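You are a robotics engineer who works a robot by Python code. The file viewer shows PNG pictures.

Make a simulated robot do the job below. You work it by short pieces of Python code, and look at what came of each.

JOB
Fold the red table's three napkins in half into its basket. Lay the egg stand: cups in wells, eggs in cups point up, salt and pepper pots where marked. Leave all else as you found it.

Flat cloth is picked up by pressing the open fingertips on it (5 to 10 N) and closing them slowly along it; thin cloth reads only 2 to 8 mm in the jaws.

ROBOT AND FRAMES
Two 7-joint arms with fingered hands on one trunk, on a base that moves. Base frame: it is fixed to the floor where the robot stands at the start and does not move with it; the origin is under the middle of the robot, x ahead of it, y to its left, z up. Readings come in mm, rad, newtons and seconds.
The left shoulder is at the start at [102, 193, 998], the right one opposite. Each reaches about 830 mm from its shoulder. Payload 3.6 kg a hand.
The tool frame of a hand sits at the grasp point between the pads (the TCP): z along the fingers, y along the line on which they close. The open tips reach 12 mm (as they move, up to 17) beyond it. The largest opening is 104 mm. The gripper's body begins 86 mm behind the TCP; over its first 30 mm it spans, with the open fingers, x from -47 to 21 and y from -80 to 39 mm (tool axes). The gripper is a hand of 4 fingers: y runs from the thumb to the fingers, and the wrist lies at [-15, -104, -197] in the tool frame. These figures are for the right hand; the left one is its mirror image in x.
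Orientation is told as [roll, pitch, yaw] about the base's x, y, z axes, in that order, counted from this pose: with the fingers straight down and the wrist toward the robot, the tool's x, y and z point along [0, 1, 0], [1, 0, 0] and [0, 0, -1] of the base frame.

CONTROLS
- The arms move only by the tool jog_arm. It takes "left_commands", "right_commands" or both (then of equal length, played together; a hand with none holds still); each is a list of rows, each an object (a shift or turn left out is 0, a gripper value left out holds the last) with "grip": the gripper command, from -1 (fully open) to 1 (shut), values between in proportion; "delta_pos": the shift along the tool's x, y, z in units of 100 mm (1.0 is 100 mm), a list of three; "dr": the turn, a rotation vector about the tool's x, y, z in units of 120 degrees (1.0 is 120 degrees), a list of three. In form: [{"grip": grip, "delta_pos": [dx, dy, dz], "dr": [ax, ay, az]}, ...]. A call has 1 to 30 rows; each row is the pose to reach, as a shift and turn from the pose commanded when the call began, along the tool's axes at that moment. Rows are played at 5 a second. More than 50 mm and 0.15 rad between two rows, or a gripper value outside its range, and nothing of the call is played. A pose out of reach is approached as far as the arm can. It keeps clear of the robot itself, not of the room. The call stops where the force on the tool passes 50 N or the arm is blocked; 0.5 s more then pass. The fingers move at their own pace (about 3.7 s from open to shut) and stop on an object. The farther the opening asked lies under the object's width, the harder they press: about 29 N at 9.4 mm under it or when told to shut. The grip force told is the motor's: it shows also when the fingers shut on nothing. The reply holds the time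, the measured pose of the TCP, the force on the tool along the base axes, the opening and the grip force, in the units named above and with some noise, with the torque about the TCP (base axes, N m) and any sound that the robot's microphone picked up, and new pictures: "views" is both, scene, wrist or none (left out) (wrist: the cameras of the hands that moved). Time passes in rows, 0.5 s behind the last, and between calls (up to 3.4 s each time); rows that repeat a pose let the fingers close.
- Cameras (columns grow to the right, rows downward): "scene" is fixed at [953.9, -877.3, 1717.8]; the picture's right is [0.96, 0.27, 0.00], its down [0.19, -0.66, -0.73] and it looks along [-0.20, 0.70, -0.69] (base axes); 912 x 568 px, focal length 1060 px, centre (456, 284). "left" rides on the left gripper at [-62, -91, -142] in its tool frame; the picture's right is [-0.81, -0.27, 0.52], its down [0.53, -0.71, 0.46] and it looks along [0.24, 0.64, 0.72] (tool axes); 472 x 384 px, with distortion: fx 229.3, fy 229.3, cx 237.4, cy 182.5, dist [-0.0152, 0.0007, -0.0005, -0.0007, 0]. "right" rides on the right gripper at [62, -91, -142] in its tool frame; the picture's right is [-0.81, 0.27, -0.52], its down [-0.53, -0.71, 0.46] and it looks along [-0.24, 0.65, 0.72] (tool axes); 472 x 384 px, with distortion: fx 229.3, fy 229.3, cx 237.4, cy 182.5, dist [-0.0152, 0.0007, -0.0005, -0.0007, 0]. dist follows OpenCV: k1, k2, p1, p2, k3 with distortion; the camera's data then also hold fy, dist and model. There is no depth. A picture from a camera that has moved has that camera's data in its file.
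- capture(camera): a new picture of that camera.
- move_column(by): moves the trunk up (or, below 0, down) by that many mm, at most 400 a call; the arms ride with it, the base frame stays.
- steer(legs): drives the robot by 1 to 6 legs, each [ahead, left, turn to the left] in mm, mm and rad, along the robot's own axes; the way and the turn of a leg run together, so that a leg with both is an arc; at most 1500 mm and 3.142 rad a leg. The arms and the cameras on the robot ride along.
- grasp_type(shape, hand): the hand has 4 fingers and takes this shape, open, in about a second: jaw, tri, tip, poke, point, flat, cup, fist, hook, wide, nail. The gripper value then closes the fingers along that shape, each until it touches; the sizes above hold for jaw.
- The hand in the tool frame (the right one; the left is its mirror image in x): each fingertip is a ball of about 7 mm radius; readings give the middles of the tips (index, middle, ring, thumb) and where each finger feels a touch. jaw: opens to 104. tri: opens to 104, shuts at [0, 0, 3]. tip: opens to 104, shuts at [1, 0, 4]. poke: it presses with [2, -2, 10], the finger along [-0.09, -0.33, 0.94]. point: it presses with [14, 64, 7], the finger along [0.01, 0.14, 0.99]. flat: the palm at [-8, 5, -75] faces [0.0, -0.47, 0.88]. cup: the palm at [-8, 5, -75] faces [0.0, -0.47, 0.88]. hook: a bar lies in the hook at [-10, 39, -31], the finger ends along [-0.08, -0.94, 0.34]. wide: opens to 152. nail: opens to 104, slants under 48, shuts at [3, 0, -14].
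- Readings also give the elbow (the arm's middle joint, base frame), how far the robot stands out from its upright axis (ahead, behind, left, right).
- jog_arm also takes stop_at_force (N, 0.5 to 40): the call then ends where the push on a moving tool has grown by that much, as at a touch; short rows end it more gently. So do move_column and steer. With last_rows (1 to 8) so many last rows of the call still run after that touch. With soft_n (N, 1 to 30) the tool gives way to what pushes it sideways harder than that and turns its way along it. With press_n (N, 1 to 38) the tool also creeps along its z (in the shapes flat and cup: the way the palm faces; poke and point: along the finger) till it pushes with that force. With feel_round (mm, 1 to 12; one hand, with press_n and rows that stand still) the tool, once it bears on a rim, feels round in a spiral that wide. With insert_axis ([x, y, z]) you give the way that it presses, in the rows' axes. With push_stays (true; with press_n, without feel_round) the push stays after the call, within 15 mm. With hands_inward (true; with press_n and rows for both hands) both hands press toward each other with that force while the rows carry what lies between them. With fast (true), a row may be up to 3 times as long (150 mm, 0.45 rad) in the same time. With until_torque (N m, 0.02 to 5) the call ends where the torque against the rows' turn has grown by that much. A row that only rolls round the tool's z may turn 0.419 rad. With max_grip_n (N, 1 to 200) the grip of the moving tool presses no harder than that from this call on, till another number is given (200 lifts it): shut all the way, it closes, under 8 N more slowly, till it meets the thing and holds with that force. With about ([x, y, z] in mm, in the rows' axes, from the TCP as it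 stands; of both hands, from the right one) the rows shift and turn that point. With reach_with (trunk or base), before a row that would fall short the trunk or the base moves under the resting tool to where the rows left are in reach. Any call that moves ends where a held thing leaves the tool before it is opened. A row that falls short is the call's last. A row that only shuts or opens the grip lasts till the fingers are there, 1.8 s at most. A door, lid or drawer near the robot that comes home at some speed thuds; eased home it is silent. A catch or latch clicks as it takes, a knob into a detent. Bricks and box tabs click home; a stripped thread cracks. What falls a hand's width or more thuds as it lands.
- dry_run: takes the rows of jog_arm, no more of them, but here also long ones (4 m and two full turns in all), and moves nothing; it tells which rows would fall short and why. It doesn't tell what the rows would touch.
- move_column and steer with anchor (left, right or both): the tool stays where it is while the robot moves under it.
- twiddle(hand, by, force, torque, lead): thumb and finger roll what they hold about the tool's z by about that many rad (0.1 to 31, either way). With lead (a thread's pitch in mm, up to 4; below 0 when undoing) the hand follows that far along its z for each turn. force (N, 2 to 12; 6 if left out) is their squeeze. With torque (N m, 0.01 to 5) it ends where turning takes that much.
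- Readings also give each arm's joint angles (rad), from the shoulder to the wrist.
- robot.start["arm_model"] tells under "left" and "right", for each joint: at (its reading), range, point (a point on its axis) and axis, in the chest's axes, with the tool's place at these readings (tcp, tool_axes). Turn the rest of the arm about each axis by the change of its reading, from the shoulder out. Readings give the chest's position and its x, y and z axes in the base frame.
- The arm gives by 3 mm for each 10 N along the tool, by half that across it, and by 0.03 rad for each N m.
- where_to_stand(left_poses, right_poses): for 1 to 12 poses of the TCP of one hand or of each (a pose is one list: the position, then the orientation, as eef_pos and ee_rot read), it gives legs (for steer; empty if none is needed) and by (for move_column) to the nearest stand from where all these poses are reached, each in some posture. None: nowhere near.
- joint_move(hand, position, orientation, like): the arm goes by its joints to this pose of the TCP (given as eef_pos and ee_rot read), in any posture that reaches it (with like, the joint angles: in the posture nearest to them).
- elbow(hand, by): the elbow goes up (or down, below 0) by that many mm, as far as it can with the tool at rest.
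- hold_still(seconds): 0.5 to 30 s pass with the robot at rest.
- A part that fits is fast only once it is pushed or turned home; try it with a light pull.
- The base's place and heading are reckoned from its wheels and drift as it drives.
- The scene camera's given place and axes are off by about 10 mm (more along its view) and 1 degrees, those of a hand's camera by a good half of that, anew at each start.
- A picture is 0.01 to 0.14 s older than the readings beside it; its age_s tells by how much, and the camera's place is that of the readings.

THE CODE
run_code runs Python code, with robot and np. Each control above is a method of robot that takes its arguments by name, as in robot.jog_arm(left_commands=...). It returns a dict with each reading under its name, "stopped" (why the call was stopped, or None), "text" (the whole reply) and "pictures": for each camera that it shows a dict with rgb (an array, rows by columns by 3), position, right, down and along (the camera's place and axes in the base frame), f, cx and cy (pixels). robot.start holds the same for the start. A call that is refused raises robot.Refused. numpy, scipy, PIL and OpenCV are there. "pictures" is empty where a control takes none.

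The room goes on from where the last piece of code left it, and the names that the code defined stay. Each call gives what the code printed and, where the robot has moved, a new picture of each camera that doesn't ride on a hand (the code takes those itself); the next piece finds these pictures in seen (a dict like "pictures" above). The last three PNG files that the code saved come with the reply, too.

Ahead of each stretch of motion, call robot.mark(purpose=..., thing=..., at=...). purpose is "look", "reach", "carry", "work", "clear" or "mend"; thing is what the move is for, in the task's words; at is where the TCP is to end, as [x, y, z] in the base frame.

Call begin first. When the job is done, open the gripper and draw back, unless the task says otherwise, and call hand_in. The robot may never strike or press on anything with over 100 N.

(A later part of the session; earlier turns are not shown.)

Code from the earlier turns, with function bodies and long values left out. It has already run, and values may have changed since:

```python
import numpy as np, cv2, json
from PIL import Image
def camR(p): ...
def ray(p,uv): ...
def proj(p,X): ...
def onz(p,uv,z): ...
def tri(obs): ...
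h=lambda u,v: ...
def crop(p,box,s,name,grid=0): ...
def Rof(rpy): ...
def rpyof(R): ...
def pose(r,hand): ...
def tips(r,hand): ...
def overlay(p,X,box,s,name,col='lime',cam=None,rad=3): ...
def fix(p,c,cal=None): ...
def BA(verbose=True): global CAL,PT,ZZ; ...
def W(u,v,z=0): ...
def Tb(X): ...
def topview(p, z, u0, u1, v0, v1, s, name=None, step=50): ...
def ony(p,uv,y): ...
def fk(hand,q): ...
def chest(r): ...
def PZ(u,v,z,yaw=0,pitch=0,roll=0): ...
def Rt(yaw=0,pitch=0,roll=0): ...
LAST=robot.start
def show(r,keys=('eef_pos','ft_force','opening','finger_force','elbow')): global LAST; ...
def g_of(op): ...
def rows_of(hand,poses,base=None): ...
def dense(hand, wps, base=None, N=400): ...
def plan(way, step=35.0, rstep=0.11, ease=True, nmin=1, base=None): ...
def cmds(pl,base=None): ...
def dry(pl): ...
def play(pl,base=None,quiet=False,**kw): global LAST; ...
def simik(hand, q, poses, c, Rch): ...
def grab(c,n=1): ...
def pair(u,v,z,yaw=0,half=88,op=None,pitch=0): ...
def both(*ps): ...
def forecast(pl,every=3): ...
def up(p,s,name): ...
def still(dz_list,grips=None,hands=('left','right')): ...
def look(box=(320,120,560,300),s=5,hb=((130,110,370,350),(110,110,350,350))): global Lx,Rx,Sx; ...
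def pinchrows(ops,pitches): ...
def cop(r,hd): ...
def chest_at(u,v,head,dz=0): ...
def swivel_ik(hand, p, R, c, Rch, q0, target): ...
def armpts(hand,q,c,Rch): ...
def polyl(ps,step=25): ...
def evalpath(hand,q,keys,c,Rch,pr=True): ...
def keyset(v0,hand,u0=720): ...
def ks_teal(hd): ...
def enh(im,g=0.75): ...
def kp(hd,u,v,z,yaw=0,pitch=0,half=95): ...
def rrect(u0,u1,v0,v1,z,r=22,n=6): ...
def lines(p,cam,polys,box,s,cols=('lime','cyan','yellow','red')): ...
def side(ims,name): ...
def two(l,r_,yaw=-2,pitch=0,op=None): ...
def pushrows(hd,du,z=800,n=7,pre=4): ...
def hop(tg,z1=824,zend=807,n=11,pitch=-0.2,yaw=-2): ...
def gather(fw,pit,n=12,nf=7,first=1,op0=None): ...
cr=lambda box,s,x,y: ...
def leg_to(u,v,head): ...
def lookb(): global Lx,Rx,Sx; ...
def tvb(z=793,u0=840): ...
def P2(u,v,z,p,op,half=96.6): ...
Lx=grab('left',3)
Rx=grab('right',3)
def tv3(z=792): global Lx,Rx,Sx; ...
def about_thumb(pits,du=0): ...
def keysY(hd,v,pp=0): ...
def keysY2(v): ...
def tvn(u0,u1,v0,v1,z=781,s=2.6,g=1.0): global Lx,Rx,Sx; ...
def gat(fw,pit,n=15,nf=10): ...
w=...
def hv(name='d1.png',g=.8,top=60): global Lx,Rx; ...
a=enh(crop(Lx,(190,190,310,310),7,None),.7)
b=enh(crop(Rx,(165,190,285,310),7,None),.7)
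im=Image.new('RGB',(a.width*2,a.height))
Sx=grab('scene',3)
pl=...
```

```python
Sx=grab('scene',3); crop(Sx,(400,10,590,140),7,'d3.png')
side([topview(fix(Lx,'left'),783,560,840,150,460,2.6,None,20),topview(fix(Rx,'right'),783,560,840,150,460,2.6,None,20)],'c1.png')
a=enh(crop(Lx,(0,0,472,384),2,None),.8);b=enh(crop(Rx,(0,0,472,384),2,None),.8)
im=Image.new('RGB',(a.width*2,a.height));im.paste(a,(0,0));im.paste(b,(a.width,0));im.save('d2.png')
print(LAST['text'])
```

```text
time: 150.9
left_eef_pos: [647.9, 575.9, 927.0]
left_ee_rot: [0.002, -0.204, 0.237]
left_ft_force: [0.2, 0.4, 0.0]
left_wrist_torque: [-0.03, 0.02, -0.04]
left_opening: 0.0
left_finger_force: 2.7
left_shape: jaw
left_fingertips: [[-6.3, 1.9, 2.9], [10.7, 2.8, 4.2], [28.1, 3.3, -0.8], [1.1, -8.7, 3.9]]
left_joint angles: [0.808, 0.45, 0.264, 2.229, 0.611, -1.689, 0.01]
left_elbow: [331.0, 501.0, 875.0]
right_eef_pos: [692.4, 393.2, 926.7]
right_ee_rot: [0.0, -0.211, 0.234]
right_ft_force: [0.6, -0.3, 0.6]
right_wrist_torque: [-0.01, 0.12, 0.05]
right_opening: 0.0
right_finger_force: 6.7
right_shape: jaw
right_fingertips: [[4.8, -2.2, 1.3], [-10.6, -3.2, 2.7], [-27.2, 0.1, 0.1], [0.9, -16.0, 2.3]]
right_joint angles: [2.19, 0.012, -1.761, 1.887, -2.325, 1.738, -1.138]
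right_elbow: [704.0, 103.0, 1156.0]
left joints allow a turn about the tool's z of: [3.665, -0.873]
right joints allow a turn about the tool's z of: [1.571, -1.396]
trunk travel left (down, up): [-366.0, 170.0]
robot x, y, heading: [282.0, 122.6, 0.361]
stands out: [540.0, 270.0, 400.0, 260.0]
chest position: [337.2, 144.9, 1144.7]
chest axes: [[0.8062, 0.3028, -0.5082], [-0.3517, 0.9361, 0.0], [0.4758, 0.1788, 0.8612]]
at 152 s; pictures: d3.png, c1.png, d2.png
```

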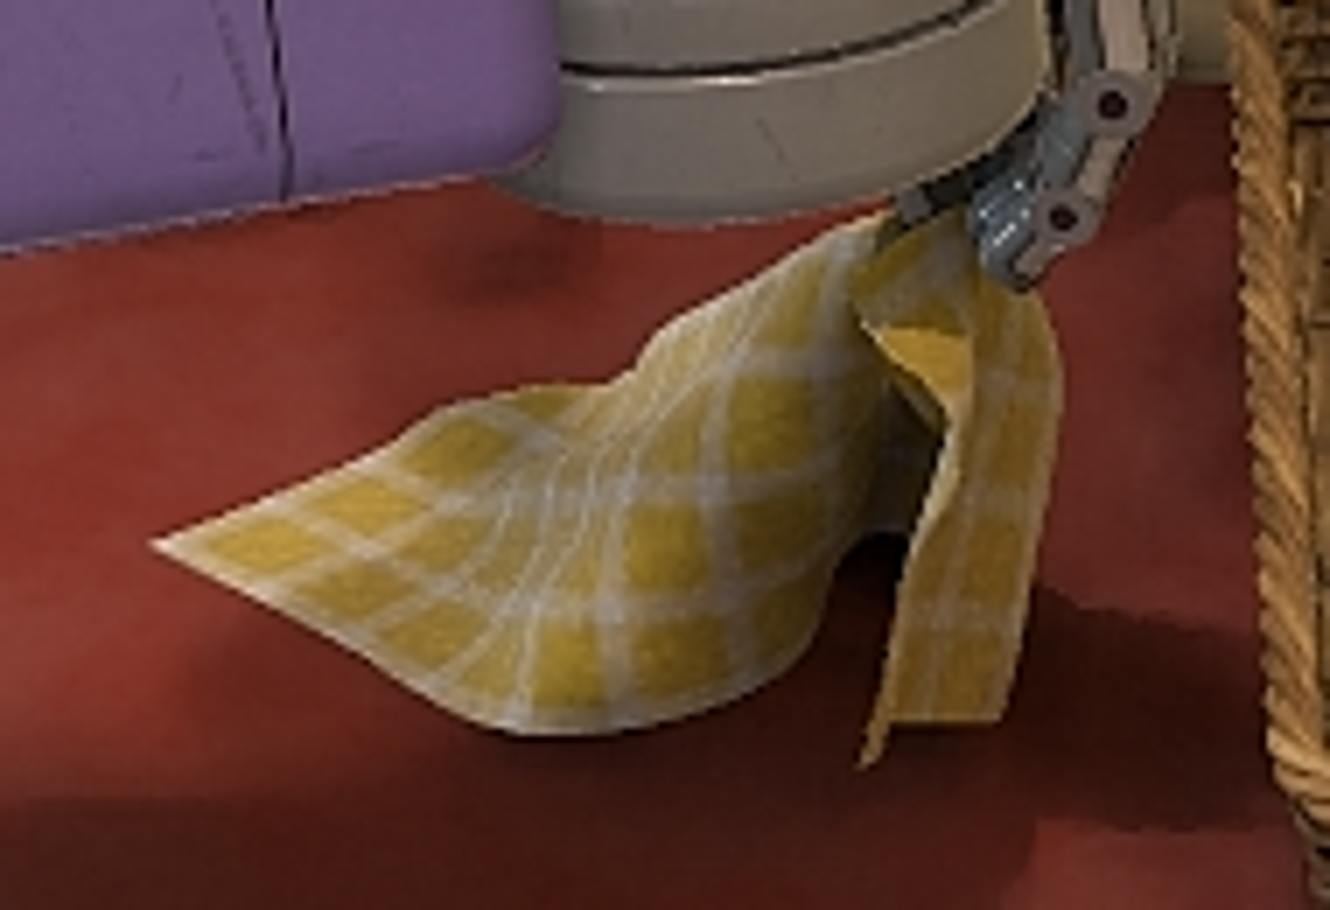

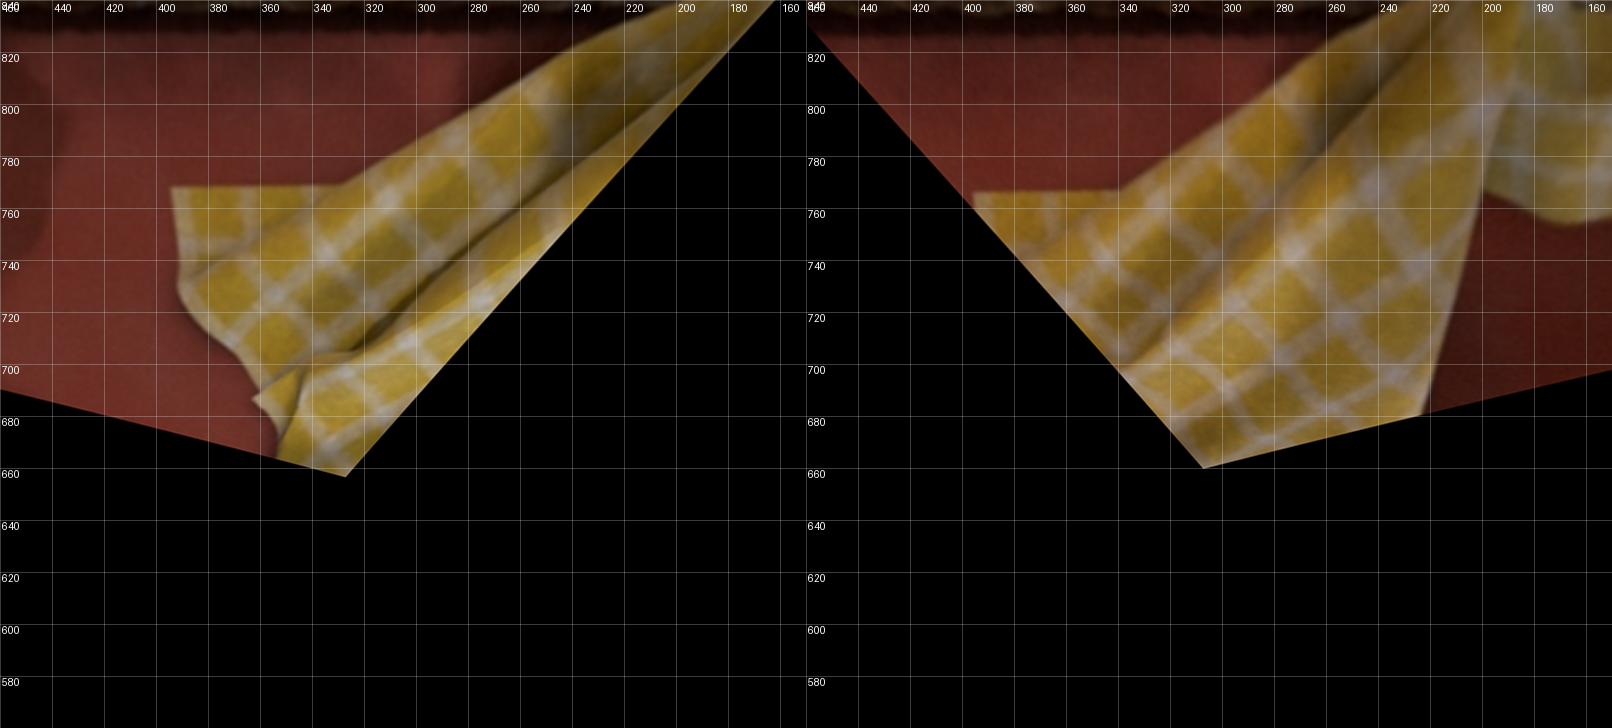

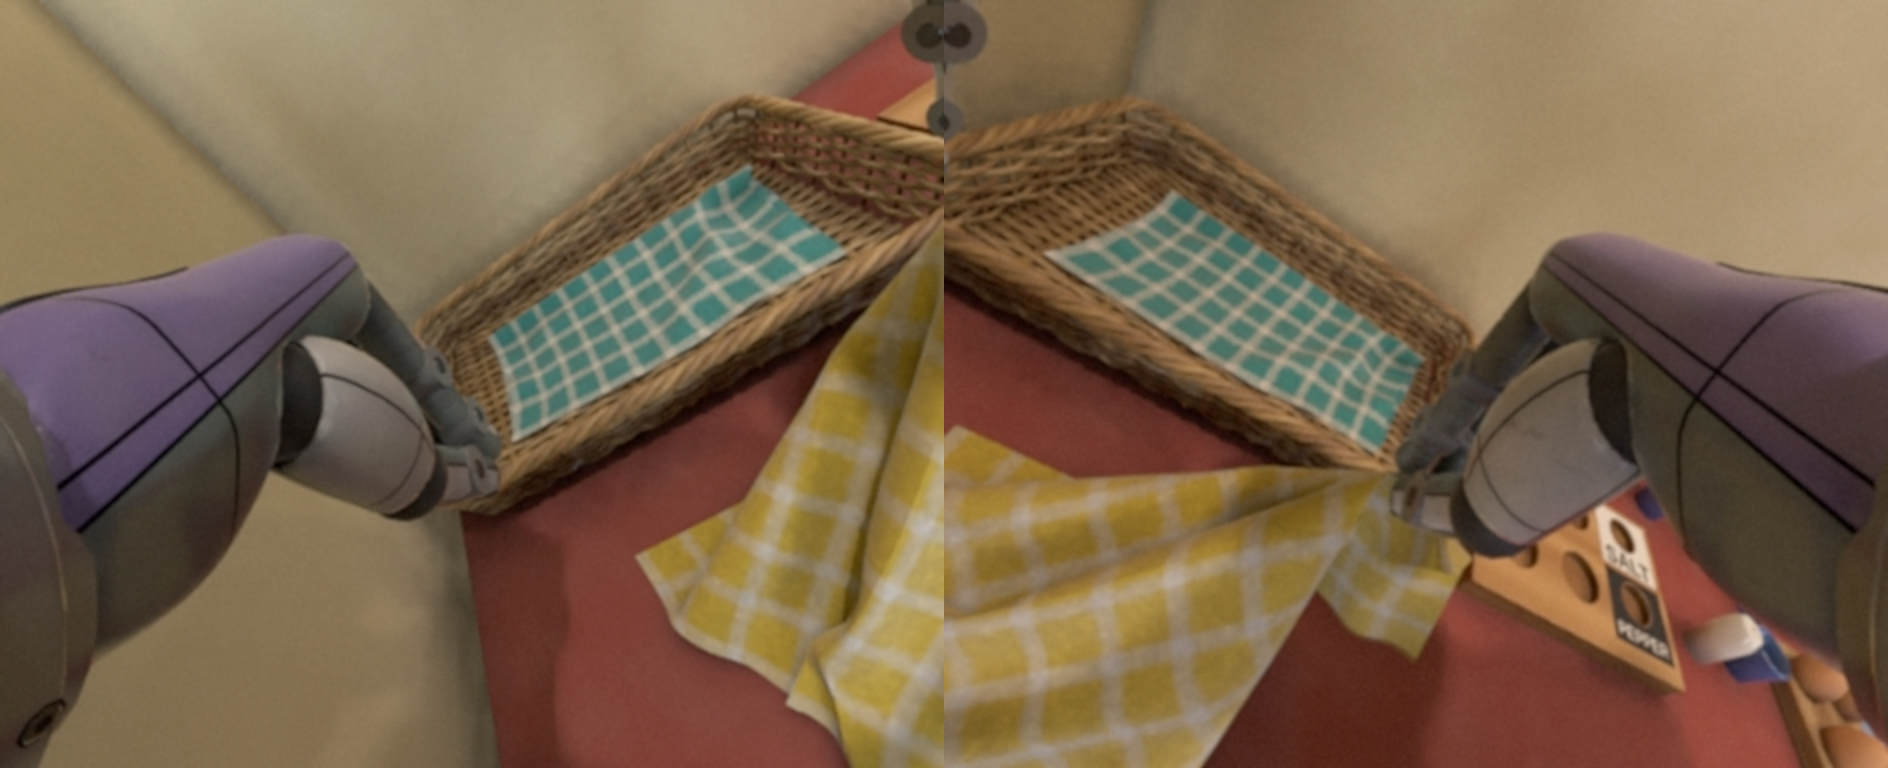

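```python
cpt=robot.capture(camera='left'); print({k:v for k,v in cpt.items() if k!='pictures'})
enh(crop(Lx,(300,190,472,384),6,None),.8).save('d1.png'); enh(crop(Rx,(0,190,260,384),6,None),.8).save('d2.png')
```

```text
{'stopped': None, 'text': 'taken', 'taken': ''}
at 152 s; pictures: d1.png, d2.png
```

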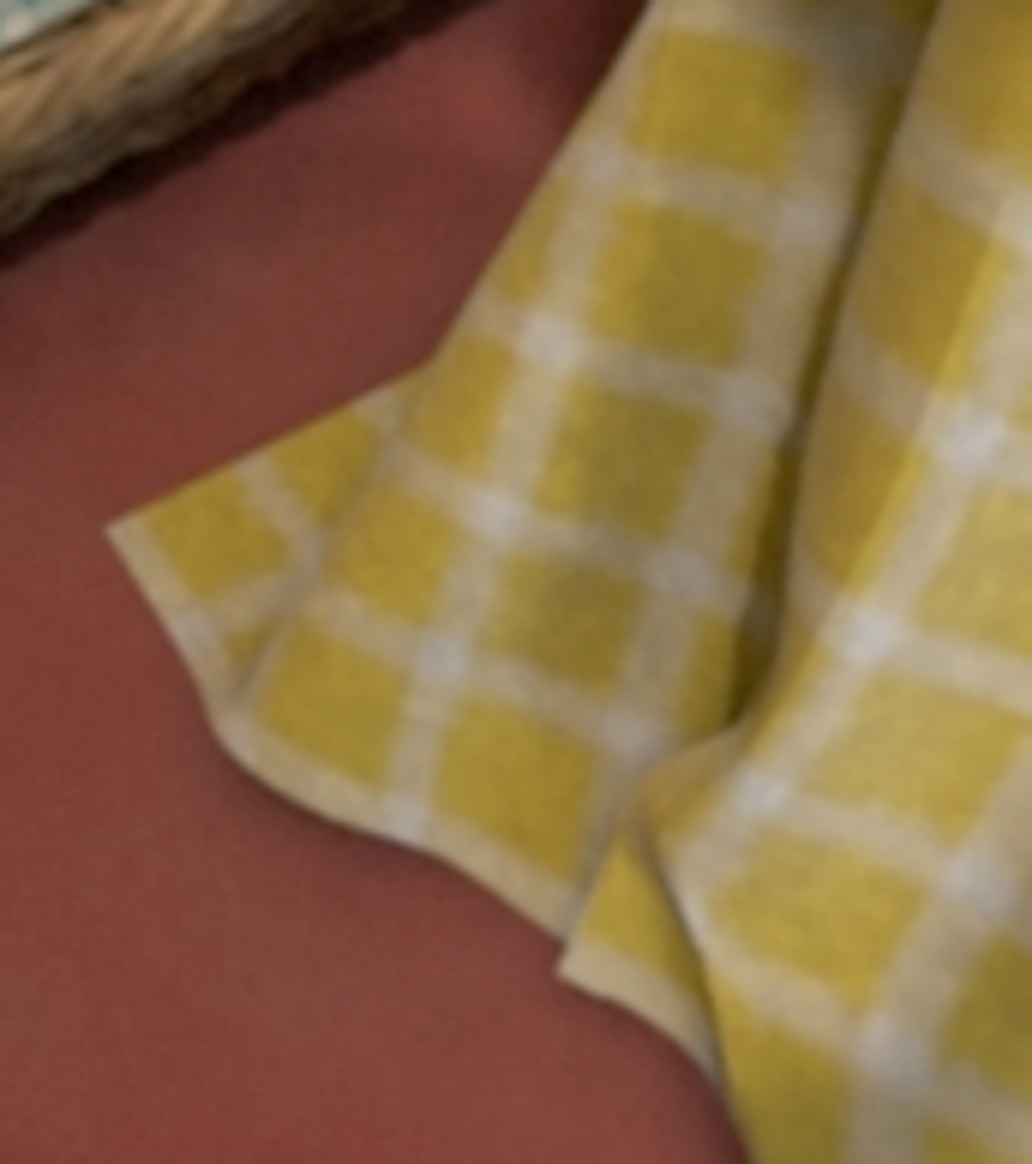

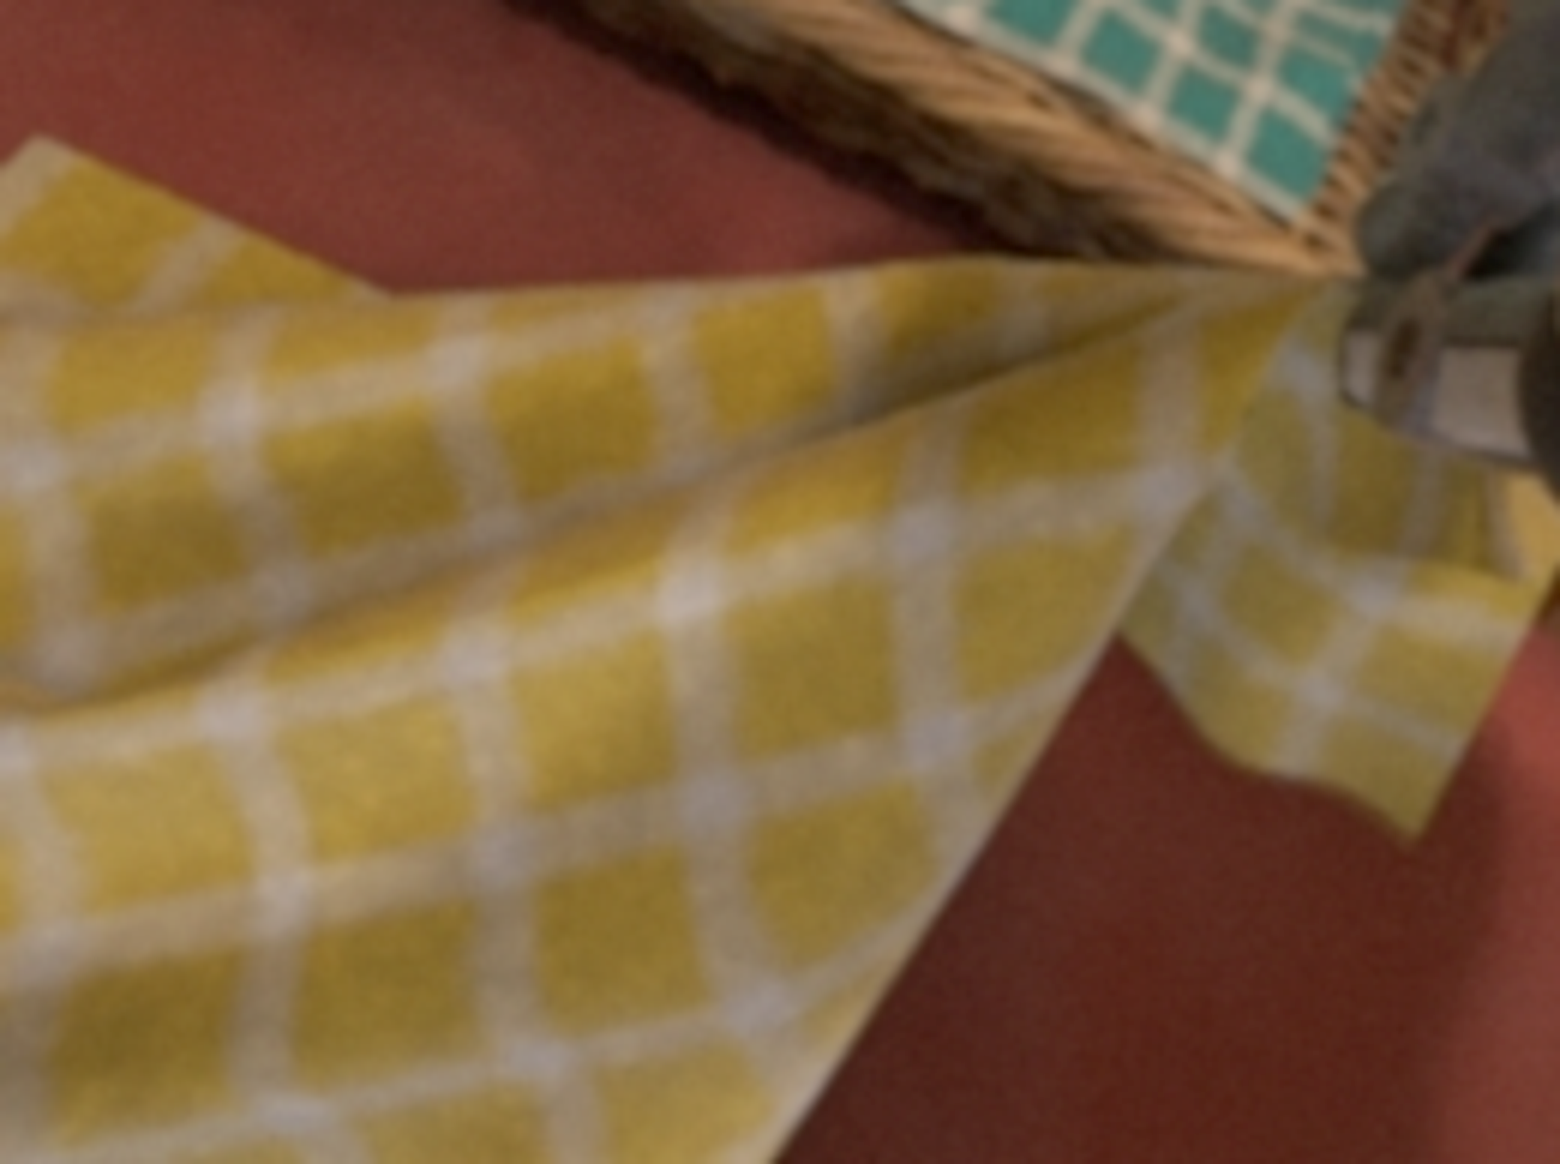

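```python
bl,br=(300,190,472,384),(0,190,260,384); fl,fr=fix(Lx,'left'),fix(Rx,'right')
for nm,a,b in[('7c',(495,515),(30,465)),('7d',(550,345),(230,410)),('7e',(600,165),(455,360)),('6c',(685,575),(65,675)),('6d',(750,410),(285,590)),('4c',(865,640),(230,715)),('4b',(765,795),(5,750)),('4d',(965,440),(470,660)),('3c',(980,880),(40,950)),('3c2',(980,880),(285,895)),('corner',(105,530),(35,138))]:
    X,e=tri([(fl,cr(bl,6,*a)),(fr,cr(br,6,*b))]); print(nm,Tb(X).round(),np.round(e,1))
for nm,a in[('edge7',(405,820)),('edge6',(570,920)),('flap',(560,970)),('kink',(640,800)),('6b',(630,745)),('7b',(440,660))]:
    print(nm,[Tb(onz(fl,cr(bl,6,*a),z)).round().tolist() for z in(783,800,820)])
fs=fix(Sx,'scene'); bs=(400,10,590,140)
for nm,a in[('nearleft',(150,545)),('e',(520,735)),('e2',(800,660)),('tail',(865,770)),('tail2',(1000,720))]: print(nm,[Tb(onz(fs,cr(bs,7,*a),z)).round().tolist() for z in(782,800)])
```

```text
7c [706. 337. 869.] [5.9 5.9]
7d [712. 323. 886.] [6.3 6.3]
7e [721. 309. 895.] [6.8 6.8]
6c [695. 324. 861.] [7.2 7.2]
6d [703. 311. 873.] [5.9 5.9]
4c [696. 311. 833.] [0.8 0.8]
4b [689. 329. 821.] [0.9 0.9]
4d [705. 293. 849.] [0.9 0.9]
3c [676. 315. 809.] [1.4 1.4]
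3c2 [694. 303. 720.] [6. 6.]
corner [764. 393. 790.] [1. 1.]
edge7 [[709.0, 371.0, 783.0], [705.0, 370.0, 800.0], [701.0, 367.0, 820.0]]
edge6 [[691.0, 358.0, 783.0], [689.0, 357.0, 800.0], [686.0, 356.0, 820.0]]
flap [[687.0, 362.0, 783.0], [684.0, 361.0, 800.0], [682.0, 360.0, 820.0]]
kink [[701.0, 341.0, 783.0], [698.0, 341.0, 800.0], [694.0, 341.0, 820.0]]
6b [[707.0, 338.0, 783.0], [704.0, 338.0, 800.0], [699.0, 339.0, 820.0]]
7b [[727.0, 354.0, 783.0], [722.0, 354.0, 800.0], [716.0, 353.0, 820.0]]
nearleft [[584.0, 299.0, 782.0], [587.0, 273.0, 800.0]]
e [[668.0, 231.0, 782.0], [669.0, 206.0, 800.0]]
e2 [[727.0, 261.0, 782.0], [727.0, 235.0, 800.0]]
tail [[742.0, 222.0, 782.0], [741.0, 197.0, 800.0]]
tail2 [[770.0, 241.0, 782.0], [769.0, 215.0, 800.0]]
at 152 s; pictures: none, as the robot has not moved
```

```python
g32=g_of(32)
def mk(zl,pitch=0):
    return plan({'left':[(W(735,385,895),Rt(10,-6),g32),(W(700,342,850),Rt(24,-1),g32),(W(694,332,zl),Rt(27,pitch),g32)],
         'right':[(W(765,216,925),Rt(8,-10),None),(W(767,208,920),Rt(19,-8),None),(W(768,205,918),Rt(22,-7),None)]},step=25)
pl=mk(835); dry(pl); forecast(pl,2)
pl2=mk(793,1); dry(pl2); forecast(pl2,3)
```

```text
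dry: 8 rows every row is in reach
left fingertips at the last pose, as now bent (base frame): [[602.0, 481.0, 832.0], [592.0, 495.0, 832.0], [583.0, 509.0, 835.0], [590.0, 480.0, 832.0]]
right fingertips at the last pose, as now bent (base frame): [[693.0, 381.0, 916.0], [703.0, 369.0, 915.0], [714.0, 357.0, 918.0], [685.0, 371.0, 914.0]]
left elbow [[436, 405, 871], [421, 386, 858], [406, 362, 845], [390, 341, 835], [387, 337, 834]] err 0.1 q [0.57, 0.26, -0.07, 2.44, -0.03, -1.87, 0.47]
right elbow [[710, -71, 1157], [713, -92, 1159], [714, -113, 1160], [715, -131, 1160], [715, -134, 1160]] err 0.2 q [2.21, 0.24, -1.78, 2.01, -2.34, 1.37, -1.47]
dry: 9 rows every row is in reach
left fingertips at the last pose, as now bent (base frame): [[603.0, 481.0, 790.0], [592.0, 495.0, 790.0], [583.0, 509.0, 793.0], [590.0, 480.0, 790.0]]
right fingertips at the last pose, as now bent (base frame): [[693.0, 381.0, 916.0], [703.0, 369.0, 915.0], [714.0, 357.0, 918.0], [685.0, 371.0, 914.0]]
left elbow [[435, 404, 871], [412, 369, 848], [374, 336, 833], [359, 332, 831]] err 0.2 q [0.48, 0.25, -0.07, 2.36, -0.04, -1.72, 0.49]
right elbow [[710, -71, 1157], [714, -108, 1160], [715, -132, 1160], [715, -134, 1160]] err 0.1 q [2.21, 0.24, -1.78, 2.01, -2.34, 1.37, -1.47]
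at 152 s; pictures: scene
```

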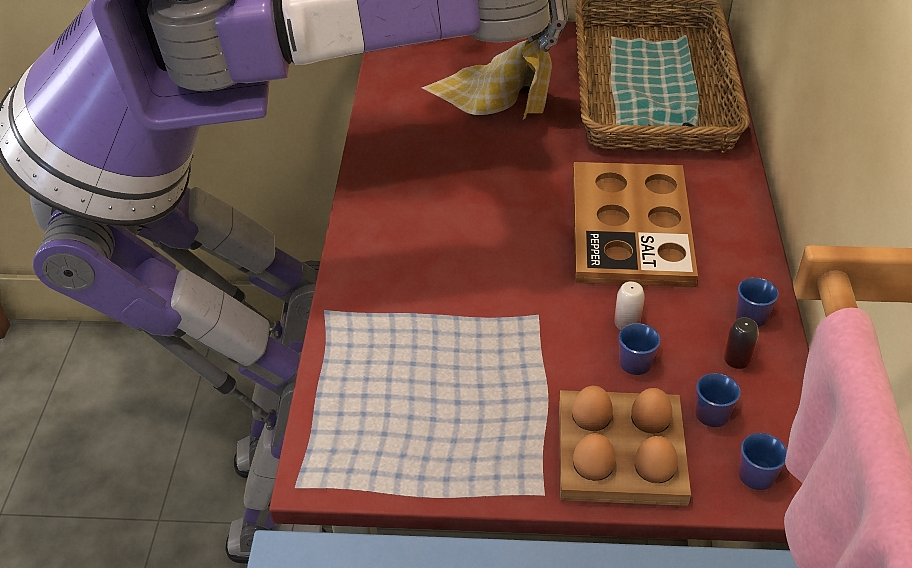

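```python
def nogrip(pl,hands): return {hd:[(p,R,None if hd in hands else g) for p,R,g in rows] for hd,rows in pl.items()}
robot.mark(purpose="mend",thing="yellow napkin",at=W(694,332,793).tolist())
pl=plan({'left':[(W(738,390,897),Rt(8,-6),g32),(W(702,346,852),Rt(23,-1),g32),(W(694,334,831),Rt(27,0.5),g32)],
         'right':[(W(766,211,922),Rt(11,-10),None),(W(768,199,914),Rt(24,-8),None),(W(769,196,911),Rt(27,-7),None)]},step=25)
pl=nogrip(pl,['right']); dry(pl)
r=play(pl)
Lx=grab('left',3);Rx=grab('right',3);Sx=grab('scene',3)
bl,br=(170,110,420,384),(0,170,280,384)
enh(crop(Lx,bl,4,None),.8).save('d1.png'); enh(crop(Rx,br,5,None),.8).save('d2.png'); crop(Sx,(400,10,590,160),6,'d3.png')
```

```text
dry: 8 rows every row is in reach
left fingertips at the last pose, as now bent (base frame): [[602.0, 483.0, 828.0], [592.0, 497.0, 828.0], [582.0, 511.0, 831.0], [590.0, 482.0, 828.0]]
right fingertips at the last pose, as now bent (base frame): [[696.0, 372.0, 909.0], [707.0, 360.0, 908.0], [719.0, 350.0, 911.0], [689.0, 361.0, 907.0]]
t 154.1 stopped None
left uvz [694.1 333.5 831.1] rot [-0.2  0.4 26.9] F [0.1 0.1 0.2] open 31.9 gf 0.2 elbow [386.4 335.9 832. ]
right uvz [768.6 195.8 911.9] rot [ 1.9 -6.7 27.1] F [ 0.6 -0.2  0.5] open 0.0 gf 7.2 elbow [ 713.7 -154.4 1158. ]
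base uv [302.9  53.2] head 7.1 chest [ 362.1   61.9 1143.1] out [520.0, 270.0, 330.0, 320.0]
  > left joints allow a turn about the tool's z of: [4.538, -1.047]
  > right joints allow a turn about the tool's z of: [5.061, -0.873]
at 155 s; pictures: scene, d1.png, d2.png, d3.png
```

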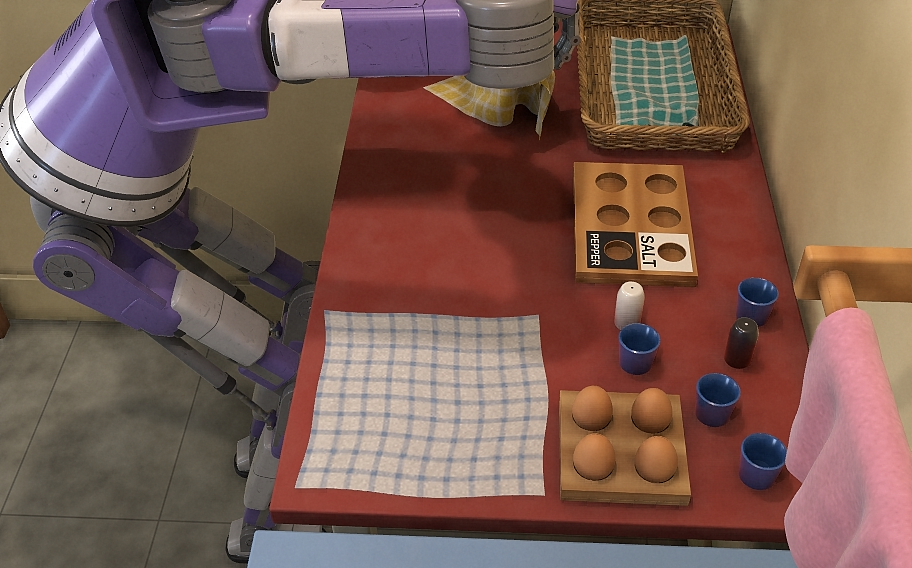

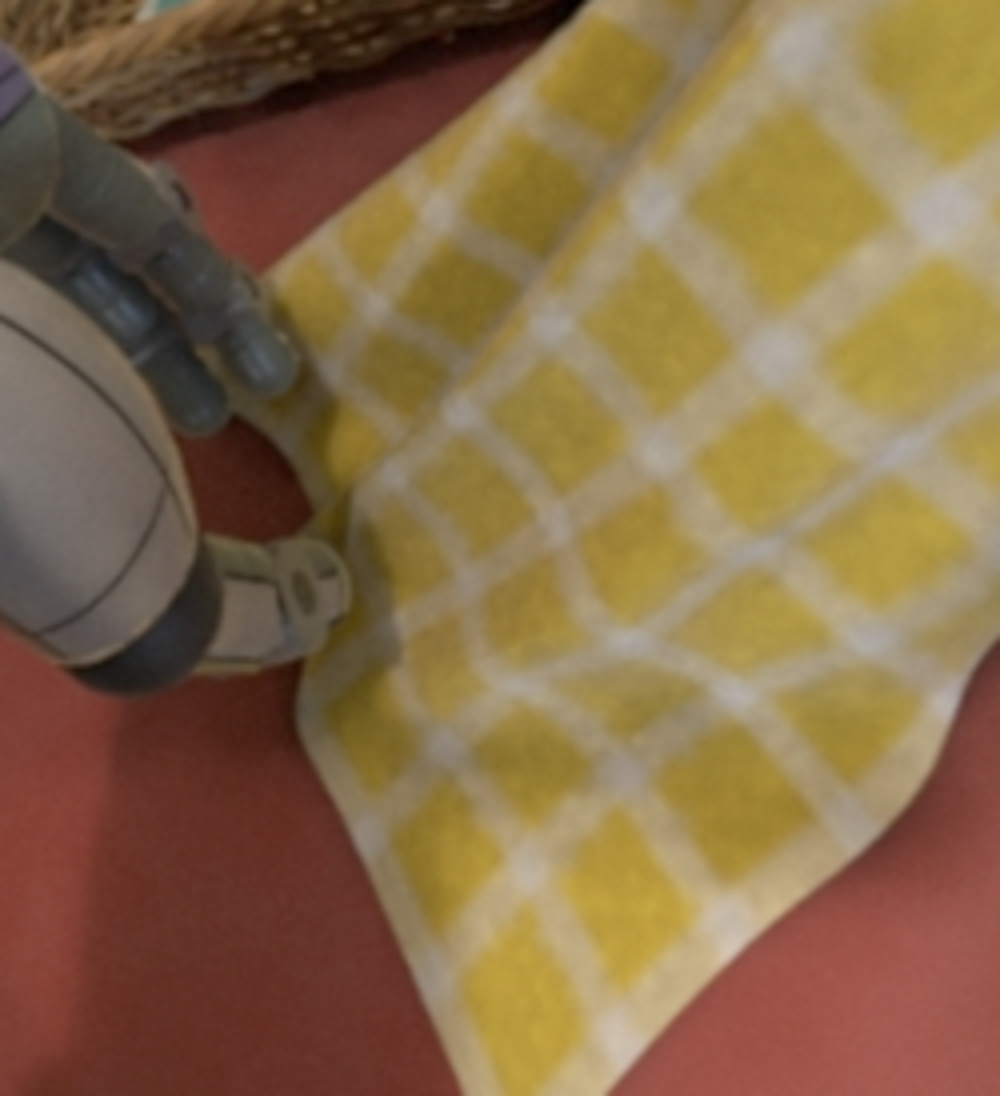

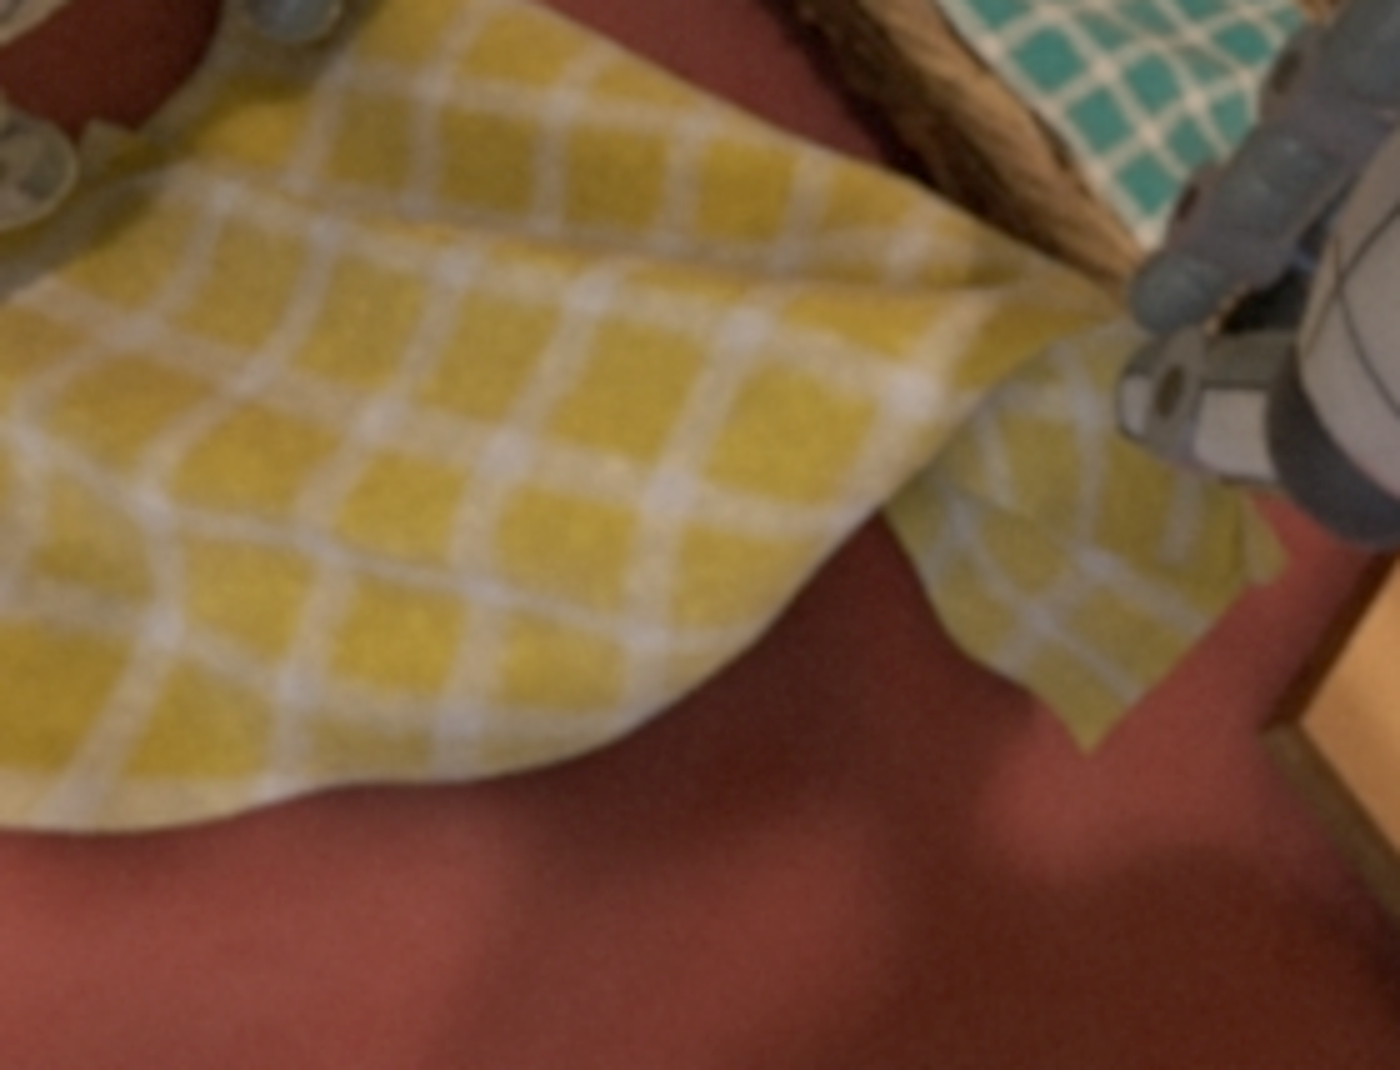

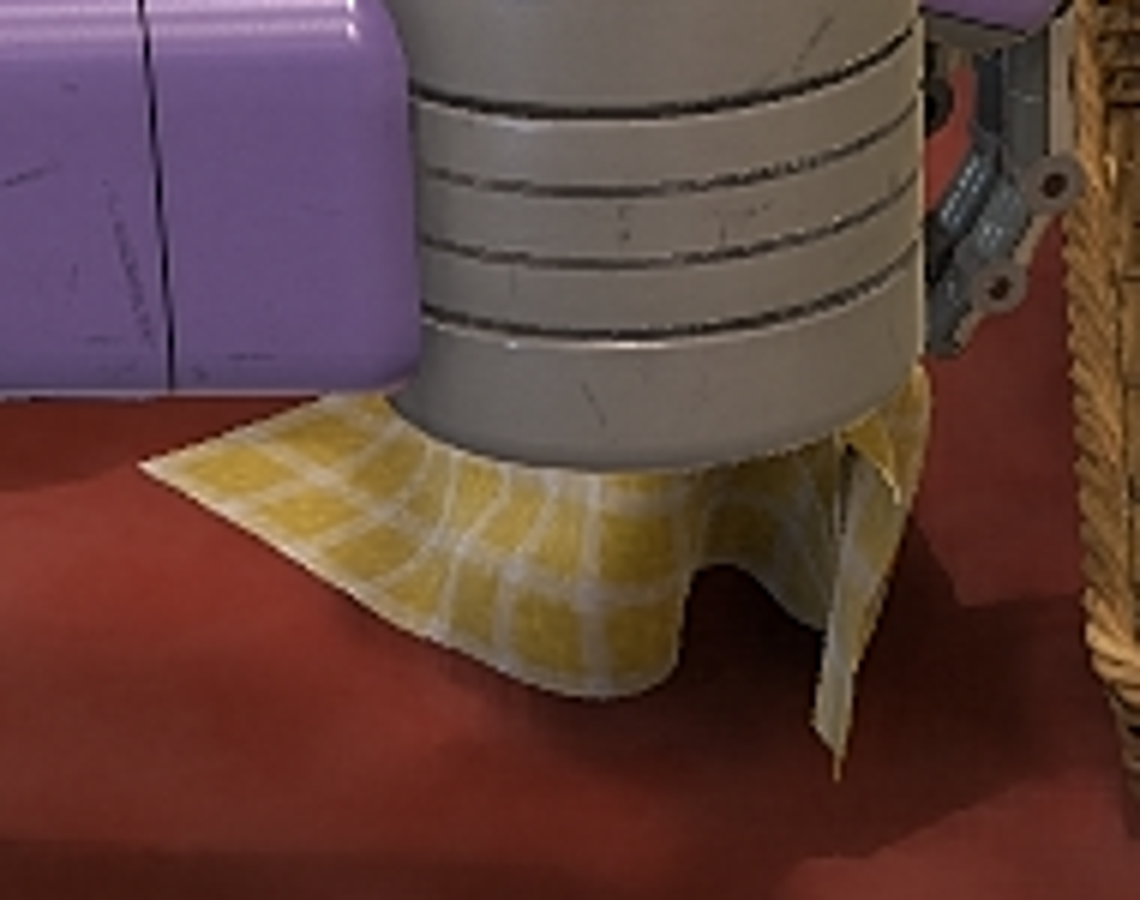

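```python
fl,fr=fix(Lx,'left'),fix(Rx,'right'); ya=np.radians(27); ey=np.array([np.cos(ya),np.sin(ya)]); ex=np.array([-np.sin(ya),np.cos(ya)]); a0=Tb(pose(LAST,'left')[0])
def loc(X): t=Tb(X); return [round(float((t[:2]-a0[:2])@ey)),round(float((t[:2]-a0[:2])@ex)),round(t[2])]
for nm,a,b in[('4b',(395,475),(220,200)),('4c',(460,410),(325,235)),('4d',(550,325),(450,270)),('3b',(465,580),(145,330)),('3c',(555,525),(255,380)),('2b',(520,685),(15,430)),('2c',(630,640),(150,505)),('7a',(335,370),(340,70)),('7b',(380,300),(435,85)),('7c',(435,210),(555,105)),('6a',(395,435),(305,180)),('6b',(455,360),(420,205)),('6c',(525,270),(545,220)),('flap',(325,505),(92,122)),('4a',(355,500),(165,185))]:
    X,e=tri([(fl,cr(bl,4,*a)),(fr,cr(br,5,*b))]); print(nm,'s,x,z',loc(X),np.round(e,1))
for nm,a in[('edge3',(303,690)),('edge2',(365,845)),('edge7',(265,425)),('edge6',(325,495))]: print(nm,[loc(onz(fl,cr(bl,4,*a),z)) for z in(783,800)])
```

```text
4b s,x,z [-16, -23, 832] [0.8 0.8]
4c s,x,z [-18, -41, 843] [0.3 0.3]
4d s,x,z [-18, -60, 851] [0.3 0.3]
3b s,x,z [-31, -22, 810] [0. 0.]
3c s,x,z [-35, -43, 824] [0.1 0.1]
2b s,x,z [-61, -34, 856] [0.4 0.4]
2c s,x,z [-57, -45, 830] [0.2 0.2]
7a s,x,z [26, -13, 807] [1.4 1.4]
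7b s,x,z [22, -33, 826] [1.4 1.4]
7c s,x,z [24, -53, 837] [0.7 0.7]
6a s,x,z [9, -18, 797] [0.4 0.4]
6b s,x,z [8, -40, 811] [0.7 0.7]
6c s,x,z [12, -61, 820] [0.2 0.2]
flap s,x,z [-30, -19, 865] [3.5 3.5]
4a s,x,z [-19, -17, 835] [0. 0.]
edge3 [[-26, 28, 783], [-31, 20, 800]]
edge2 [[-58, 26, 783], [-61, 18, 800]]
edge7 [[39, 16, 783], [27, 9, 800]]
edge6 [[13, 7, 783], [4, 1, 800]]
at 155 s; pictures: none, as the robot has not moved
```

```python
def LP(s,x,z): q=a0[:2]+s*ey+x*ex; return W(q[0],q[1],z)
R27=Rt(27,0); g24=g_of(24)
rows=[(LP(-2,-7,836),R27,g24),(LP(-4,-15,834),R27,g24),(LP(-5,-19,825),R27,g24),(LP(-5,-20,812),R27,g24),(LP(-5,-20,801),R27,g24),(LP(-5,-20,795.5),R27,g24)]
dry({'left':rows})
r=play({'left':rows})
Lx=grab('left',3);Rx=grab('right',3)
enh(crop(Lx,bl,4,None),.8).save('d1.png'); enh(crop(Rx,(0,130,280,384),5,None),.8).save('d2.png')
```

```text
dry: 6 rows every row is in reach
left fingertips at the last pose, as now bent (base frame): [[628.0, 479.0, 791.0], [617.0, 492.0, 791.0], [606.0, 505.0, 795.0], [588.0, 453.0, 792.0]]
t 156.3 stopped None
left uvz [699.1 313.3 794.8] rot [-0.3 -0.1 27.4] F [ 0.3 -0.1  0.1] open 22.7 gf 0.2 elbow [365.4 321.4 827. ]
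right uvz [768.7 195.7 911.8] rot [ 1.9 -6.7 27. ] F [ 0.4 -0.2  0.1] open 0.0 gf 6.8 elbow [ 713.7 -154.4 1158. ]
base uv [302.9  53.2] head 7.1 chest [ 362.2   61.9 1143.1] out [520.0, 270.0, 320.0, 320.0]
  > left joints allow a turn about the tool's z of: [3.84, -1.047]
at 156 s; pictures: scene, d1.png, d2.png
```

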